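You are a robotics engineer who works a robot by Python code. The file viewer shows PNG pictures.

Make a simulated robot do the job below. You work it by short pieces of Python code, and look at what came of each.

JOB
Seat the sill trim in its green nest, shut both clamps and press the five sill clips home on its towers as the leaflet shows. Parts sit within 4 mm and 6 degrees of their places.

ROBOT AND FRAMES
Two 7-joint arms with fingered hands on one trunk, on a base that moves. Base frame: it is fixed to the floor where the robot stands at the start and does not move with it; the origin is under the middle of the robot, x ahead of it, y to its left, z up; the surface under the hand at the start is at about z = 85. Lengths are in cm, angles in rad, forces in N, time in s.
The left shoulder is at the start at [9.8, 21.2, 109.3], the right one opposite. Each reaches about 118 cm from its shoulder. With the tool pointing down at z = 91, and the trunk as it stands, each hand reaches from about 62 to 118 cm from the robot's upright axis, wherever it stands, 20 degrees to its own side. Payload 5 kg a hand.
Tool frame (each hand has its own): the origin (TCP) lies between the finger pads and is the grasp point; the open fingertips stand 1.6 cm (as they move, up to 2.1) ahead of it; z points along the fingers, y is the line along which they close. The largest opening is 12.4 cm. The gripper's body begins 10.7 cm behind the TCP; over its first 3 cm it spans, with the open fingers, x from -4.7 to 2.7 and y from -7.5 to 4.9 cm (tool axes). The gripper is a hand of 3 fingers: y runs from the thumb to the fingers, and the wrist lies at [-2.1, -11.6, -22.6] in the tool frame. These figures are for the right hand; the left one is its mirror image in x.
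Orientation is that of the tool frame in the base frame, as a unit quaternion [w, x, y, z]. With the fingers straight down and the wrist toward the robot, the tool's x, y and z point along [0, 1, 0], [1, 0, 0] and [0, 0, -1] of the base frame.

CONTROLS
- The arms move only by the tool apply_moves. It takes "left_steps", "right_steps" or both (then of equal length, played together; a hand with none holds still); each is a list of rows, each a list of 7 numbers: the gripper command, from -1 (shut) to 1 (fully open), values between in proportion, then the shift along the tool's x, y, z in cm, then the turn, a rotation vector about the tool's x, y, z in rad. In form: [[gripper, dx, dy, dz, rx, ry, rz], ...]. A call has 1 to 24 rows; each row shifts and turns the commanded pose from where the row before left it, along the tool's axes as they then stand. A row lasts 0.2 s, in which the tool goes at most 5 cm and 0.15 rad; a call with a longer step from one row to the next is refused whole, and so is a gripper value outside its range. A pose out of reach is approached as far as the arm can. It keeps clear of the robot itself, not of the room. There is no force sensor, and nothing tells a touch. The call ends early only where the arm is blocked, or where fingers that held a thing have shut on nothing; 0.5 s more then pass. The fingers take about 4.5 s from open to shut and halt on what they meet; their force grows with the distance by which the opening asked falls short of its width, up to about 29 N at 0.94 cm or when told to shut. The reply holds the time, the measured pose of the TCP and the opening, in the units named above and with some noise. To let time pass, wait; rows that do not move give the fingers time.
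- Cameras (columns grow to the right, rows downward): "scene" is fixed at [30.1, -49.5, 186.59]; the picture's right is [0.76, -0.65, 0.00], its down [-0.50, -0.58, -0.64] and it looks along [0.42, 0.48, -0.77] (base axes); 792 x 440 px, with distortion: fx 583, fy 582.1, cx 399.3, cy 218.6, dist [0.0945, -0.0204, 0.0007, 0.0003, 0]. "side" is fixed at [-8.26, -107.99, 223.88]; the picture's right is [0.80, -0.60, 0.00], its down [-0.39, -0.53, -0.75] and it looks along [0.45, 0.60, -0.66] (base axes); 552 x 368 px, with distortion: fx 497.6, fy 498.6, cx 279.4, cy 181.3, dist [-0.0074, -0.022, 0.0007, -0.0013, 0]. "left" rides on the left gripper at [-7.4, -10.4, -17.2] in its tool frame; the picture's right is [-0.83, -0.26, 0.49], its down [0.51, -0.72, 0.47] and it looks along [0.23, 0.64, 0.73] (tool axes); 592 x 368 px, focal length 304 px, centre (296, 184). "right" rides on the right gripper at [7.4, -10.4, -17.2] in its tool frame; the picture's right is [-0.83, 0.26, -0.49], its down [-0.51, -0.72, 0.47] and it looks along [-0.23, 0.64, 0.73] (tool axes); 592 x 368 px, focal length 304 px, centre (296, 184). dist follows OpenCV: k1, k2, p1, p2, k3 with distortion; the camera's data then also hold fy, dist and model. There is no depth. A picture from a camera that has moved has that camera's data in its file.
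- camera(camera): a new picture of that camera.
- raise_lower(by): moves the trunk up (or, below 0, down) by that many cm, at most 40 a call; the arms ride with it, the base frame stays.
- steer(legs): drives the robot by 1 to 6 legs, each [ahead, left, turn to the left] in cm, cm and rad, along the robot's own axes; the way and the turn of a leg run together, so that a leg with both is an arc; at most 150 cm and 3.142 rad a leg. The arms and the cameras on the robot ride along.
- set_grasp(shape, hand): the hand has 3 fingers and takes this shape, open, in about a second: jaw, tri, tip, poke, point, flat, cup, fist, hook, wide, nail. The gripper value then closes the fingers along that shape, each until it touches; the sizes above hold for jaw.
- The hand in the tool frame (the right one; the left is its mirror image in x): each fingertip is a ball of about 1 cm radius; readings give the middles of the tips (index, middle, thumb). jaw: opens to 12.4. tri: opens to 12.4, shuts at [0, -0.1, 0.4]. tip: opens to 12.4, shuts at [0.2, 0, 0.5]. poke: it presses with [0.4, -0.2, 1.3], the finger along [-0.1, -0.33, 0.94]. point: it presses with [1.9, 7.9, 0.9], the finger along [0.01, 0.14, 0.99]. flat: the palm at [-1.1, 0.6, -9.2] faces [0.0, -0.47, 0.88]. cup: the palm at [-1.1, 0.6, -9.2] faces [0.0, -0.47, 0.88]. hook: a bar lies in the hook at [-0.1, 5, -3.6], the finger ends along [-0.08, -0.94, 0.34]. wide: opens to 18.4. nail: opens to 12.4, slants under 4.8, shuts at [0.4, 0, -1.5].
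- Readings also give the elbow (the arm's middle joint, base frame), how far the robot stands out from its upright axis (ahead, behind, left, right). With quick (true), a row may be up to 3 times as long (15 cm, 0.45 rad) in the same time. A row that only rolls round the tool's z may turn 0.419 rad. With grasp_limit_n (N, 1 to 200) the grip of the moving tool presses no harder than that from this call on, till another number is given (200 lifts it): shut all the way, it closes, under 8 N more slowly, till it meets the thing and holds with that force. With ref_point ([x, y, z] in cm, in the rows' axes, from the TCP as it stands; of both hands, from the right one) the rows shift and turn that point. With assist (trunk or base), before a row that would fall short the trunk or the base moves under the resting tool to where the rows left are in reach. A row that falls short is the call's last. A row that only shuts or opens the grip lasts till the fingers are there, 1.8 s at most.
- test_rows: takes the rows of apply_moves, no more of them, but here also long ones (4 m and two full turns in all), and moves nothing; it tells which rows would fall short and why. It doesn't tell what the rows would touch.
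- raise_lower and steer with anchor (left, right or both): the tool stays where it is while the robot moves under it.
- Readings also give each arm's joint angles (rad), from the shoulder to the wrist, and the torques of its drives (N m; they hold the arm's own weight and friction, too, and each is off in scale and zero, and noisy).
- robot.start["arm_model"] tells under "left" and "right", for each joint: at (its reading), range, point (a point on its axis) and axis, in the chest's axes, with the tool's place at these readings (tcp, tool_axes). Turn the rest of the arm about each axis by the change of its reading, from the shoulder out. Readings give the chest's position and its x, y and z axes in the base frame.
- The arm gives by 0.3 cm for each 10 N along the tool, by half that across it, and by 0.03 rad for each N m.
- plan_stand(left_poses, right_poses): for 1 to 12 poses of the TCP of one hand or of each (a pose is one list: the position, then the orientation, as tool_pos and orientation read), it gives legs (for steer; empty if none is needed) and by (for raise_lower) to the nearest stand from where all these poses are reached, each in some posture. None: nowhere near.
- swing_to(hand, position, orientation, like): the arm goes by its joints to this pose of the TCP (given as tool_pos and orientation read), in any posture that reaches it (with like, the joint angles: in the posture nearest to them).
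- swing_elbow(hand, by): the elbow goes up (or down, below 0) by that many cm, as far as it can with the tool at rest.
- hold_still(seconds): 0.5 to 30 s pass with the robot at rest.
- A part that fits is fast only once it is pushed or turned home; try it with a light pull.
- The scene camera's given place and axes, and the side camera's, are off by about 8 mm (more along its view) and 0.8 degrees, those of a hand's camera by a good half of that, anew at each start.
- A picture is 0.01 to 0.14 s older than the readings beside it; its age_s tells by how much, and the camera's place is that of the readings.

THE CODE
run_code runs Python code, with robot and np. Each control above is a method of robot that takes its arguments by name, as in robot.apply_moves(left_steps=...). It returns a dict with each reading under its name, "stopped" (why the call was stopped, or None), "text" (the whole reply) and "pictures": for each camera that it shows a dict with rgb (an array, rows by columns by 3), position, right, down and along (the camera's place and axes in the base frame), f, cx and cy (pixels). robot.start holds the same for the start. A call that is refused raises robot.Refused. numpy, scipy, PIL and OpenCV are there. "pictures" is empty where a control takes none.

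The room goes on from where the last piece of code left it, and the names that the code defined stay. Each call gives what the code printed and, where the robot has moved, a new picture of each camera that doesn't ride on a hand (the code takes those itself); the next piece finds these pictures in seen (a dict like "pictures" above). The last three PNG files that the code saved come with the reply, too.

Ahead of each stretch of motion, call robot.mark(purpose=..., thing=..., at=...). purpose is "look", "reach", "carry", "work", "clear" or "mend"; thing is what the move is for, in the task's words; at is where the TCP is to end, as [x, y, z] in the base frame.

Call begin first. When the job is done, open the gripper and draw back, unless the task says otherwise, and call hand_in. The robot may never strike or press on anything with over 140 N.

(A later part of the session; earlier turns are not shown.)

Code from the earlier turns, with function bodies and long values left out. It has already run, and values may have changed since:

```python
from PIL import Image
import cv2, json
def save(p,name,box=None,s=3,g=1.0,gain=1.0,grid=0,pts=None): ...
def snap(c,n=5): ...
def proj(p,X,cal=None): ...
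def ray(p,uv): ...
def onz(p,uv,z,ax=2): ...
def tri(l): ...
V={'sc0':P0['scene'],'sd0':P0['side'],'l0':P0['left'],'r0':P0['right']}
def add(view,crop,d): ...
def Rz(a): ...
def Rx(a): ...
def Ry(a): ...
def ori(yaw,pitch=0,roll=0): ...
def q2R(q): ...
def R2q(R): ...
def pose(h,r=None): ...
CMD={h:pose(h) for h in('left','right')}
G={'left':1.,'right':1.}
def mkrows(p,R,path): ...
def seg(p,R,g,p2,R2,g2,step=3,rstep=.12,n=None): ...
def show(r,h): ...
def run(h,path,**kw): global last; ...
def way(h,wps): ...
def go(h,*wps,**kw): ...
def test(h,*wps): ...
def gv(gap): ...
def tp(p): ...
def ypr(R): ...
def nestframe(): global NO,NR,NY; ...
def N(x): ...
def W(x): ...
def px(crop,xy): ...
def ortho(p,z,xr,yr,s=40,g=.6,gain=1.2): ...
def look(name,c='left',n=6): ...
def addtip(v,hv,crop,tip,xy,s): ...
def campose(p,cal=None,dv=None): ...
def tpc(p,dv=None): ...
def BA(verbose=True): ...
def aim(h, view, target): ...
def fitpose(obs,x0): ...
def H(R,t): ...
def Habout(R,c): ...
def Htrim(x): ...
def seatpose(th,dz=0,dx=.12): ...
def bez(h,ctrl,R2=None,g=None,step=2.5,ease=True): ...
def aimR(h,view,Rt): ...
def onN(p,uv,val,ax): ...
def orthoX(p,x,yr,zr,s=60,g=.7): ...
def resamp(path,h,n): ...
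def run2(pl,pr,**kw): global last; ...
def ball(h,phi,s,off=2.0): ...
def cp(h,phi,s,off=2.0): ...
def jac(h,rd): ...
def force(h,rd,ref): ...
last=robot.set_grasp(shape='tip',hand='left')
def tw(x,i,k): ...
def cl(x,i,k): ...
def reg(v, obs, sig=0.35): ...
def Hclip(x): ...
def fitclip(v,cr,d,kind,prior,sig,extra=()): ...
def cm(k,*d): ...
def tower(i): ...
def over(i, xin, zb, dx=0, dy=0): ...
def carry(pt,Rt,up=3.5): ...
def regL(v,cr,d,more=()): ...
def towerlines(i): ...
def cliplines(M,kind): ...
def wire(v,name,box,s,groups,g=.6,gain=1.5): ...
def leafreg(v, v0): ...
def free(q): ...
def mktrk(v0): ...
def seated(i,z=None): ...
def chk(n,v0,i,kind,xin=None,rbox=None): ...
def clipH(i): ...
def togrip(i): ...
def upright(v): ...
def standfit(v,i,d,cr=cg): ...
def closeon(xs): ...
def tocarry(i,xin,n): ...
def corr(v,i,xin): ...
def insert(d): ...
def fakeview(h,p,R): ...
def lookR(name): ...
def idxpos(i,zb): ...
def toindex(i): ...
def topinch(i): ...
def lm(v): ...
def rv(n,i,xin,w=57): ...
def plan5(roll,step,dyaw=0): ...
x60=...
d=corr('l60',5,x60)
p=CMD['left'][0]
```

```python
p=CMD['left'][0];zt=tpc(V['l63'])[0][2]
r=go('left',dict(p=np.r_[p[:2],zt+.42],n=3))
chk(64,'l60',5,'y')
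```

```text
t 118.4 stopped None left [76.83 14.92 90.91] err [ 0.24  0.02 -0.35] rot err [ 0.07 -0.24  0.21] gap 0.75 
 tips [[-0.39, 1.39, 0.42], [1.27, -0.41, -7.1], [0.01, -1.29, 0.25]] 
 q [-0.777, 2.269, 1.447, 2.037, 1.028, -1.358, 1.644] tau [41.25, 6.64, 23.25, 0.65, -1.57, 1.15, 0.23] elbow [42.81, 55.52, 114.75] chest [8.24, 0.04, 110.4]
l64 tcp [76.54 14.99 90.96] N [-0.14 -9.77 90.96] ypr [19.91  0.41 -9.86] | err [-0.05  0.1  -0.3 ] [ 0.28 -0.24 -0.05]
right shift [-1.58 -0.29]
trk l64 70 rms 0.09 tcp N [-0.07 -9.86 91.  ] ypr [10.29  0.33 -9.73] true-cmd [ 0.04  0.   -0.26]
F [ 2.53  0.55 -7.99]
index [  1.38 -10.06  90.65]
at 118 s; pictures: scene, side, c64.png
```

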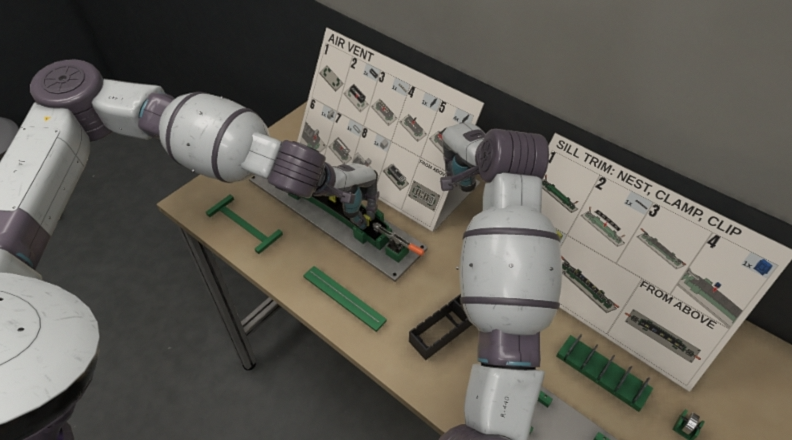

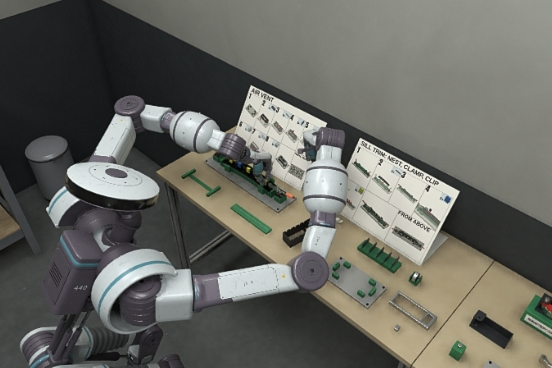

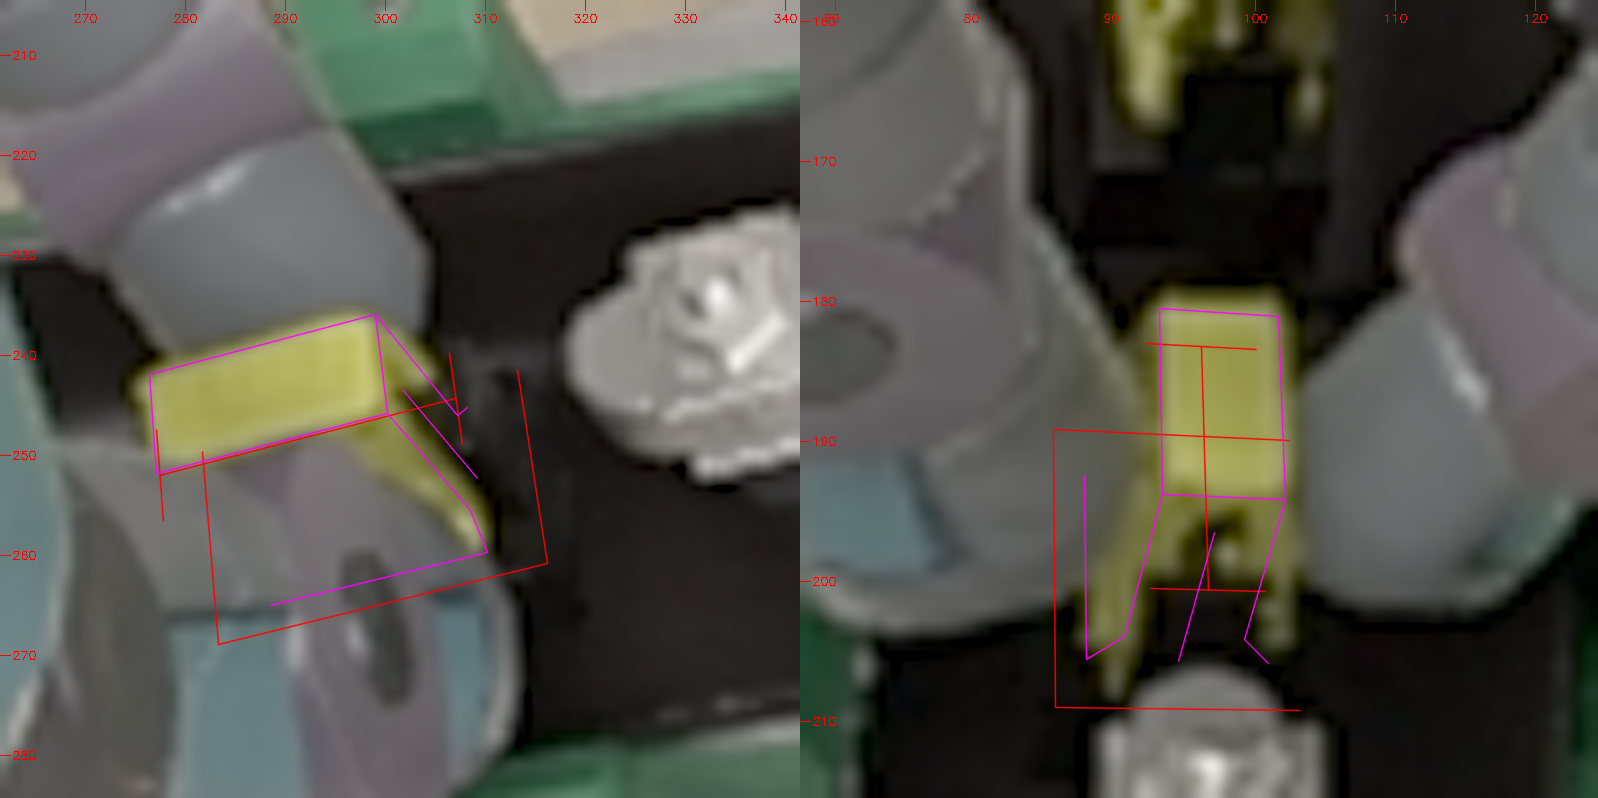

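```python
p,R=CMD['left'];g=gv(2.4)
pe=W([-10,-3,105]);Re=ori(17,-6,0)
path=[(p,R,g),(p+[0,0,1],R,g),(p+[0,0,3],R,gv(3))]
sv=CMD['left'];CMD['left']=(p+[0,0,3],R);G0=G['left'];G['left']=gv(3)
path+=bez('left',[p+[-1,0,9],pe],Re,1,3);CMD['left']=sv;G['left']=G0
print(np.array([np.r_[N(a[0]),a[2]] for a in path]).T)
t=robot.test_rows(left_steps=mkrows(p,R,path))['text'];print(t[:80])
if 'every row' in t:
    robot.mark(purpose='clear',thing='sill clip',at=pe.tolist())
    r=run('left',path,grasp_limit_n=200)
look('l65');lookR('r65')
wire('r65','r.png',(50,40,150,230),6,[[],sum([cliplines(seated(i),'y') for i in(1,3,4,5)],[])+cliplines(seated(2),'b')],gain=1.1)
save(V['l65'],'l.png',s=2.7,g=0.65)
sc=robot.camera(camera='scene')['pictures']['scene']['rgb']
Image.fromarray(np.hstack([cv2.resize(sc[120:300,235:445],None,fx=4,fy=4,interpolation=cv2.INTER_CUBIC),cv2.resize(sc[210:390,590:792],None,fx=4,fy=4,interpolation=cv2.INTER_CUBIC)])).save('s.png')
```

```text
[[ -0.11  -0.11  -0.11  -0.62  -1.97  -4.09  -6.47  -8.57 -10.  ]
 [ -9.87  -9.87  -9.87  -9.65  -8.82  -7.35  -5.63  -4.07  -3.  ]
 [ 91.26  92.26  94.26  96.14  98.6  100.96 102.86 104.2  105.  ]
 [ -0.61  -0.61  -0.52   1.     1.     1.     1.     1.     1.  ]]
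every row is in reach
left fingertips at the last pose, as now bent (base frame)
t 121.7 stopped None left [ 65.59  20.09 104.99] err [-0.11  0.05 -0.01] rot err [-0.02 -0.4   0.1 ] gap 11.54 
 tips [[0.0, 6.79, 0.43], [1.23, -0.42, -5.6], [-0.01, -7.15, 0.26]] 
 q [-0.506, 2.15, 1.51, 2.274, 1.192, -1.637, 1.532] tau [28.42, 10.27, 16.03, -5.24, -1.17, 0.3, 0.02] elbow [36.56, 59.07, 121.4] chest [8.01, -0.03, 110.38]
l65 tcp [ 65.64  20.01 105.03] N [-10.07  -3.02 105.03] ypr [17.13 -6.36 -0.14] | err [-0.06 -0.03  0.03] [ 0.13 -0.36 -0.14]
right shift [-0.85 -0.73]
at 122 s; pictures: scene, side, r.png, l.png, s.png
```

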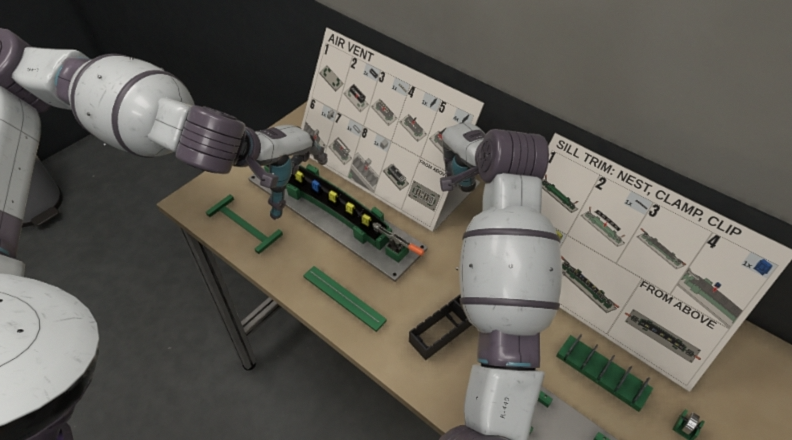

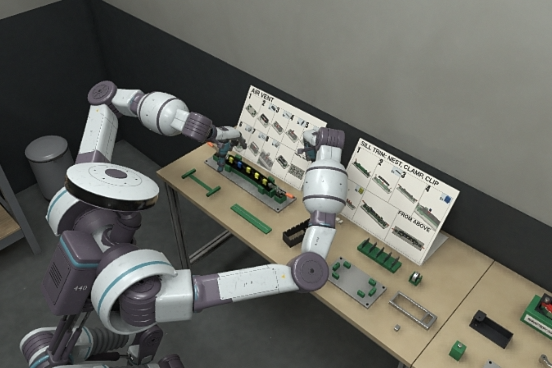

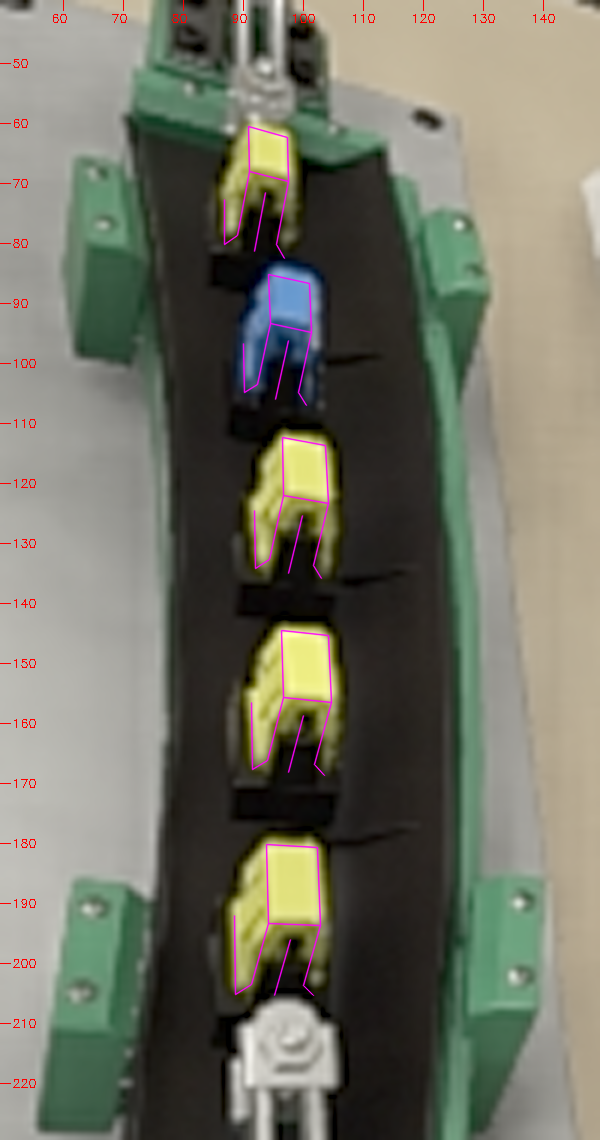

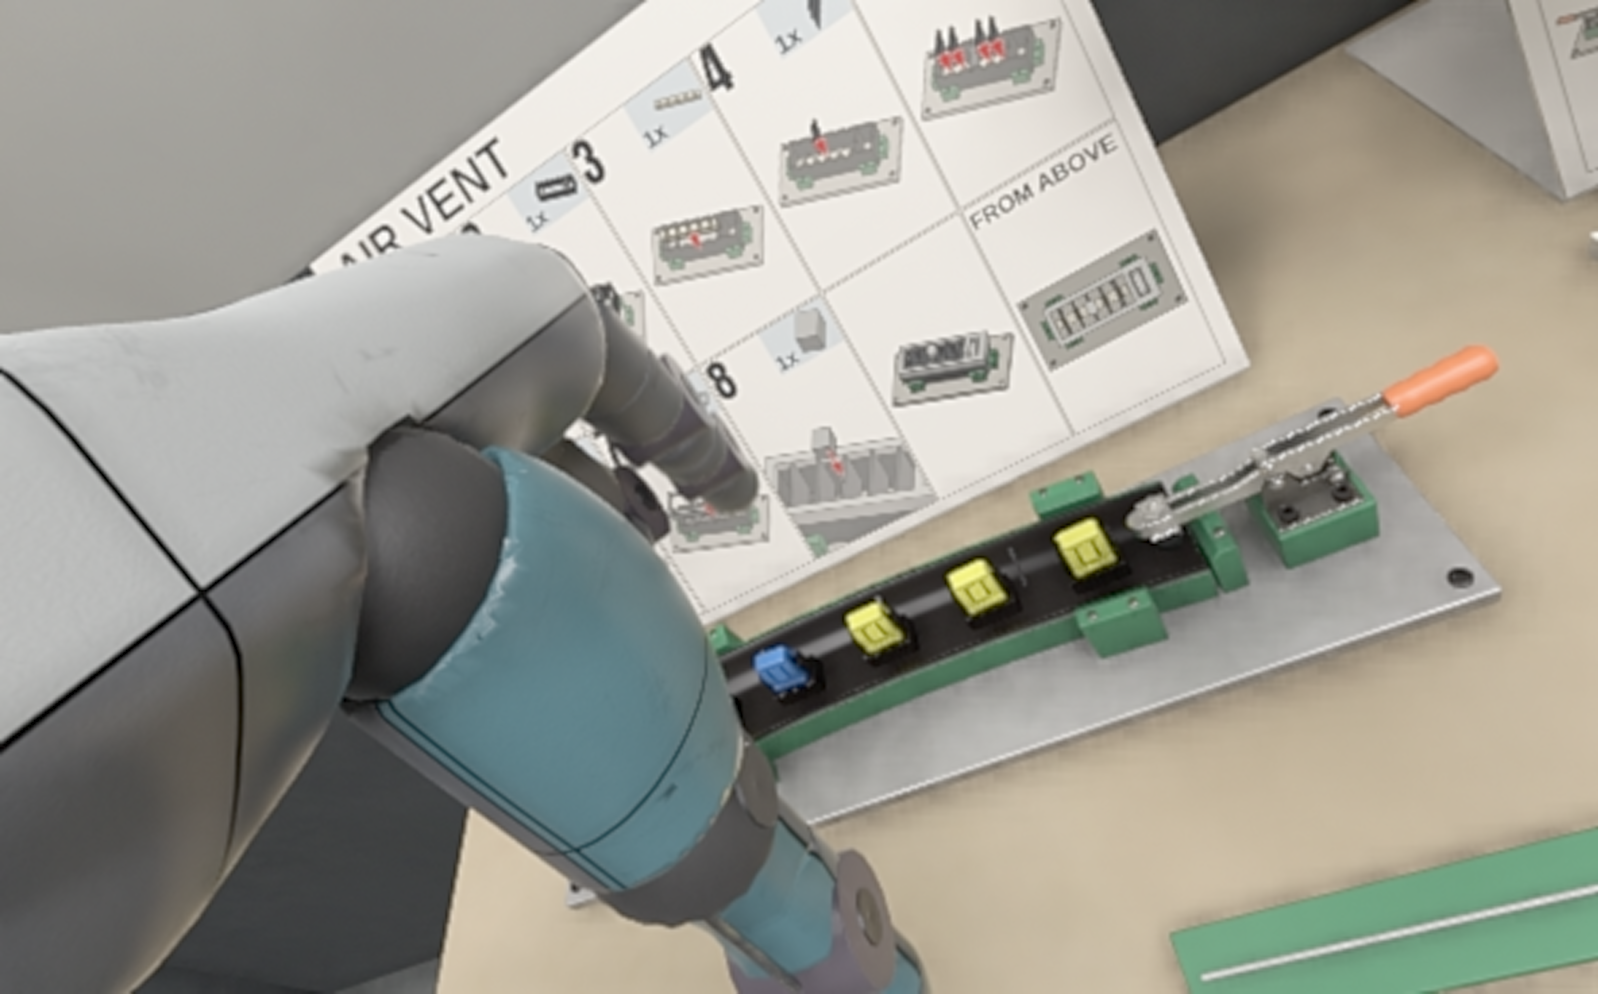

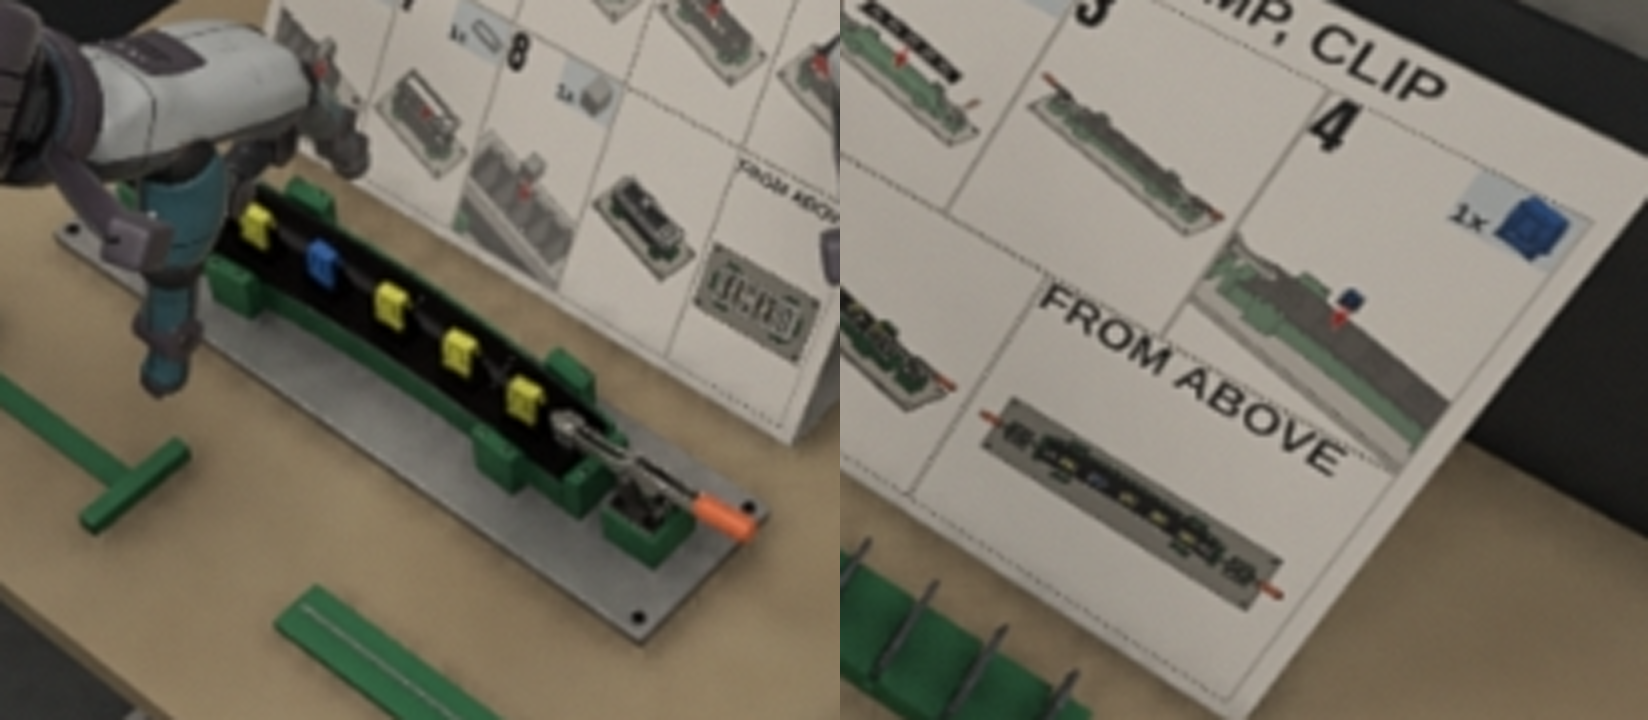

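```python
print(G,last['right_finger_gap'],last['right_shape'],last['right_tool_pos'])
save(V['r65'],'r.png',s=2.5,g=.7)
a=robot.start['pictures']['scene']['rgb'];b=robot.camera(camera='scene')['pictures']['scene']['rgb']
Image.fromarray(cv2.resize(np.vstack([a,b]),None,fx=1.5,fy=1.5,interpolation=cv2.INTER_CUBIC)).save('s.png')
sd=robot.camera(camera='side')['pictures']['side']['rgb']
Image.fromarray(cv2.resize(sd[110:240,170:330],None,fx=6,fy=6,interpolation=cv2.INTER_CUBIC)).save('sd.png')
```

```text
{'left': 1, 'right': 1.0} 0.0 poke [88.95, 2.16, 105.12]
at 122 s; pictures: r.png, s.png, sd.png
```

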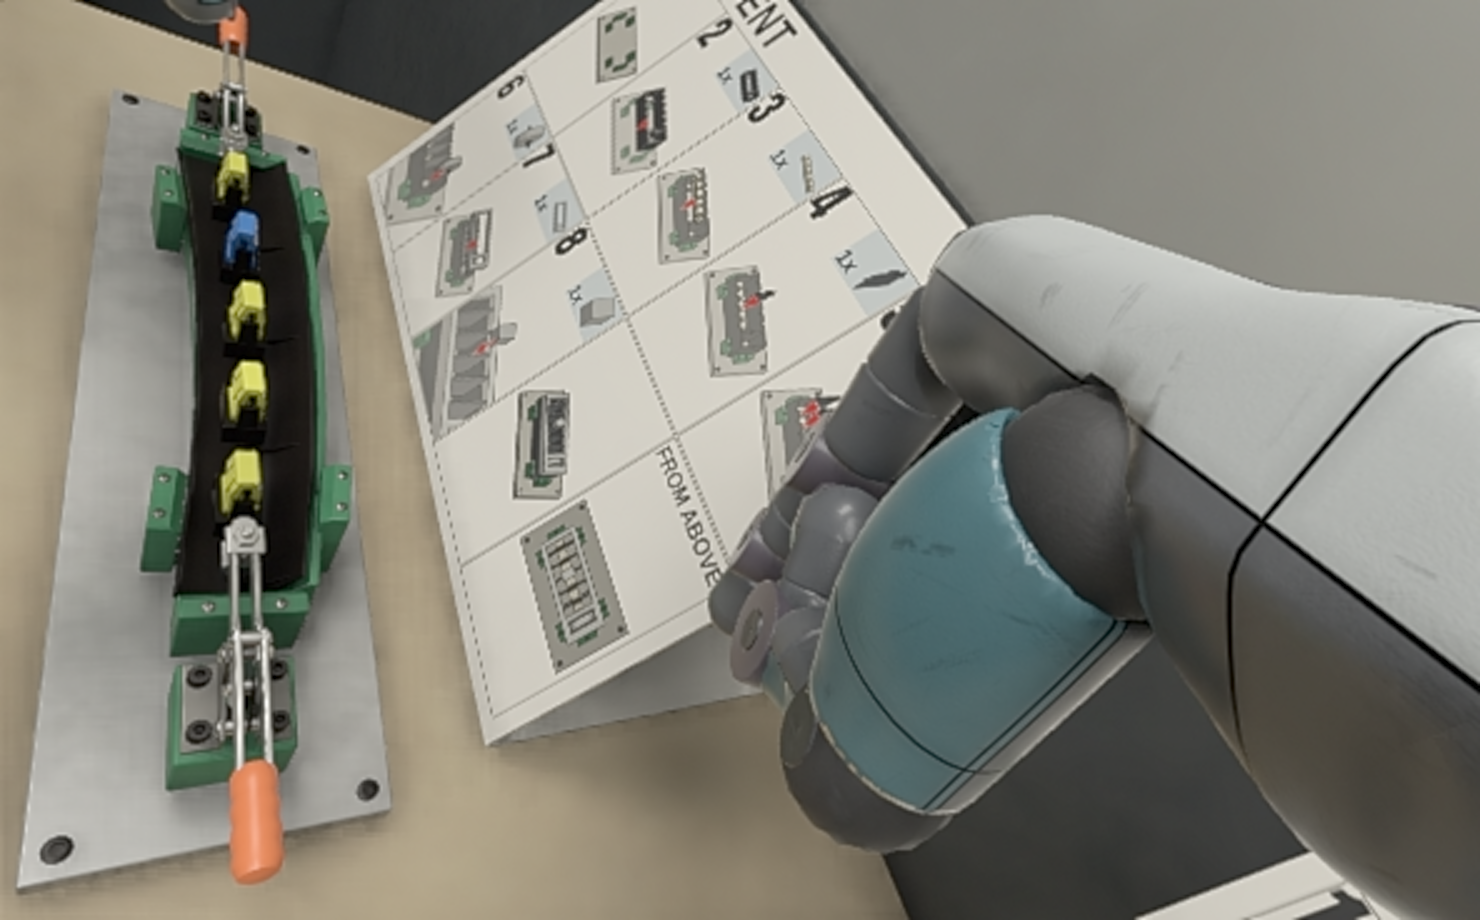

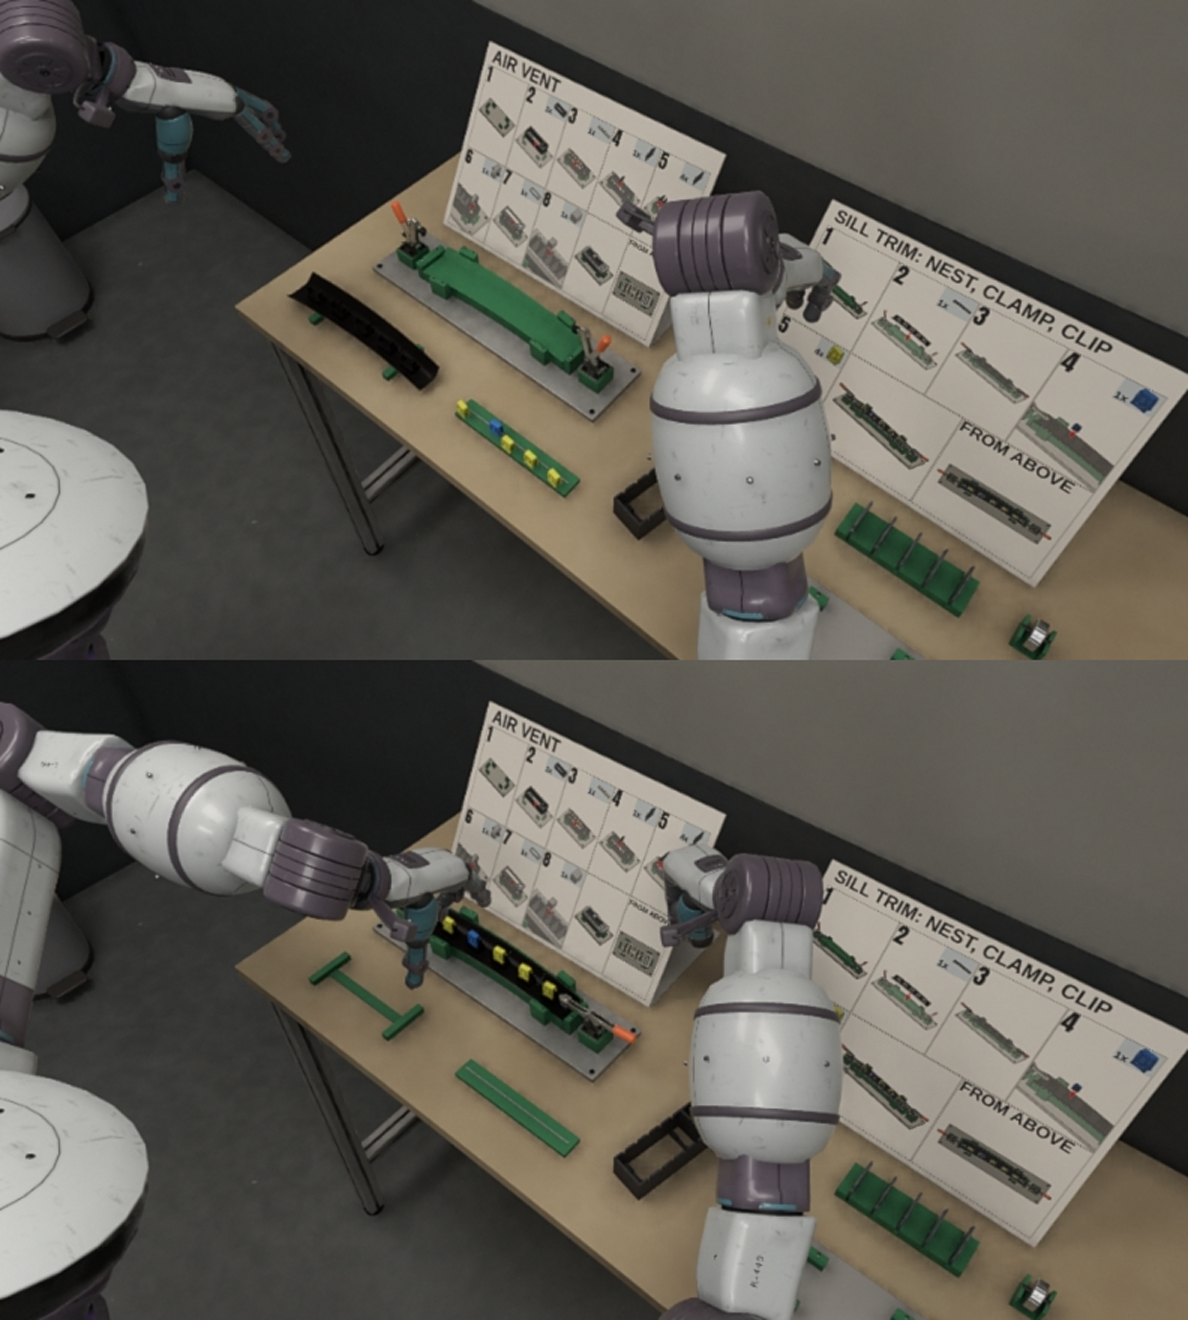

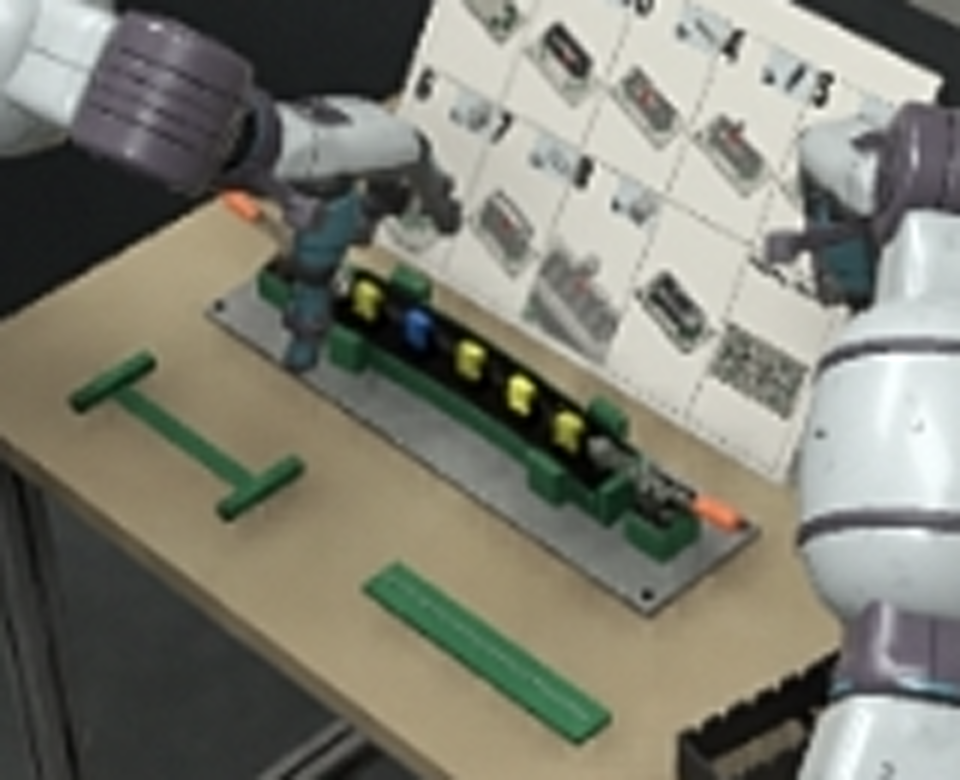

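Request:
hand_in()

```text
Handed in.
```

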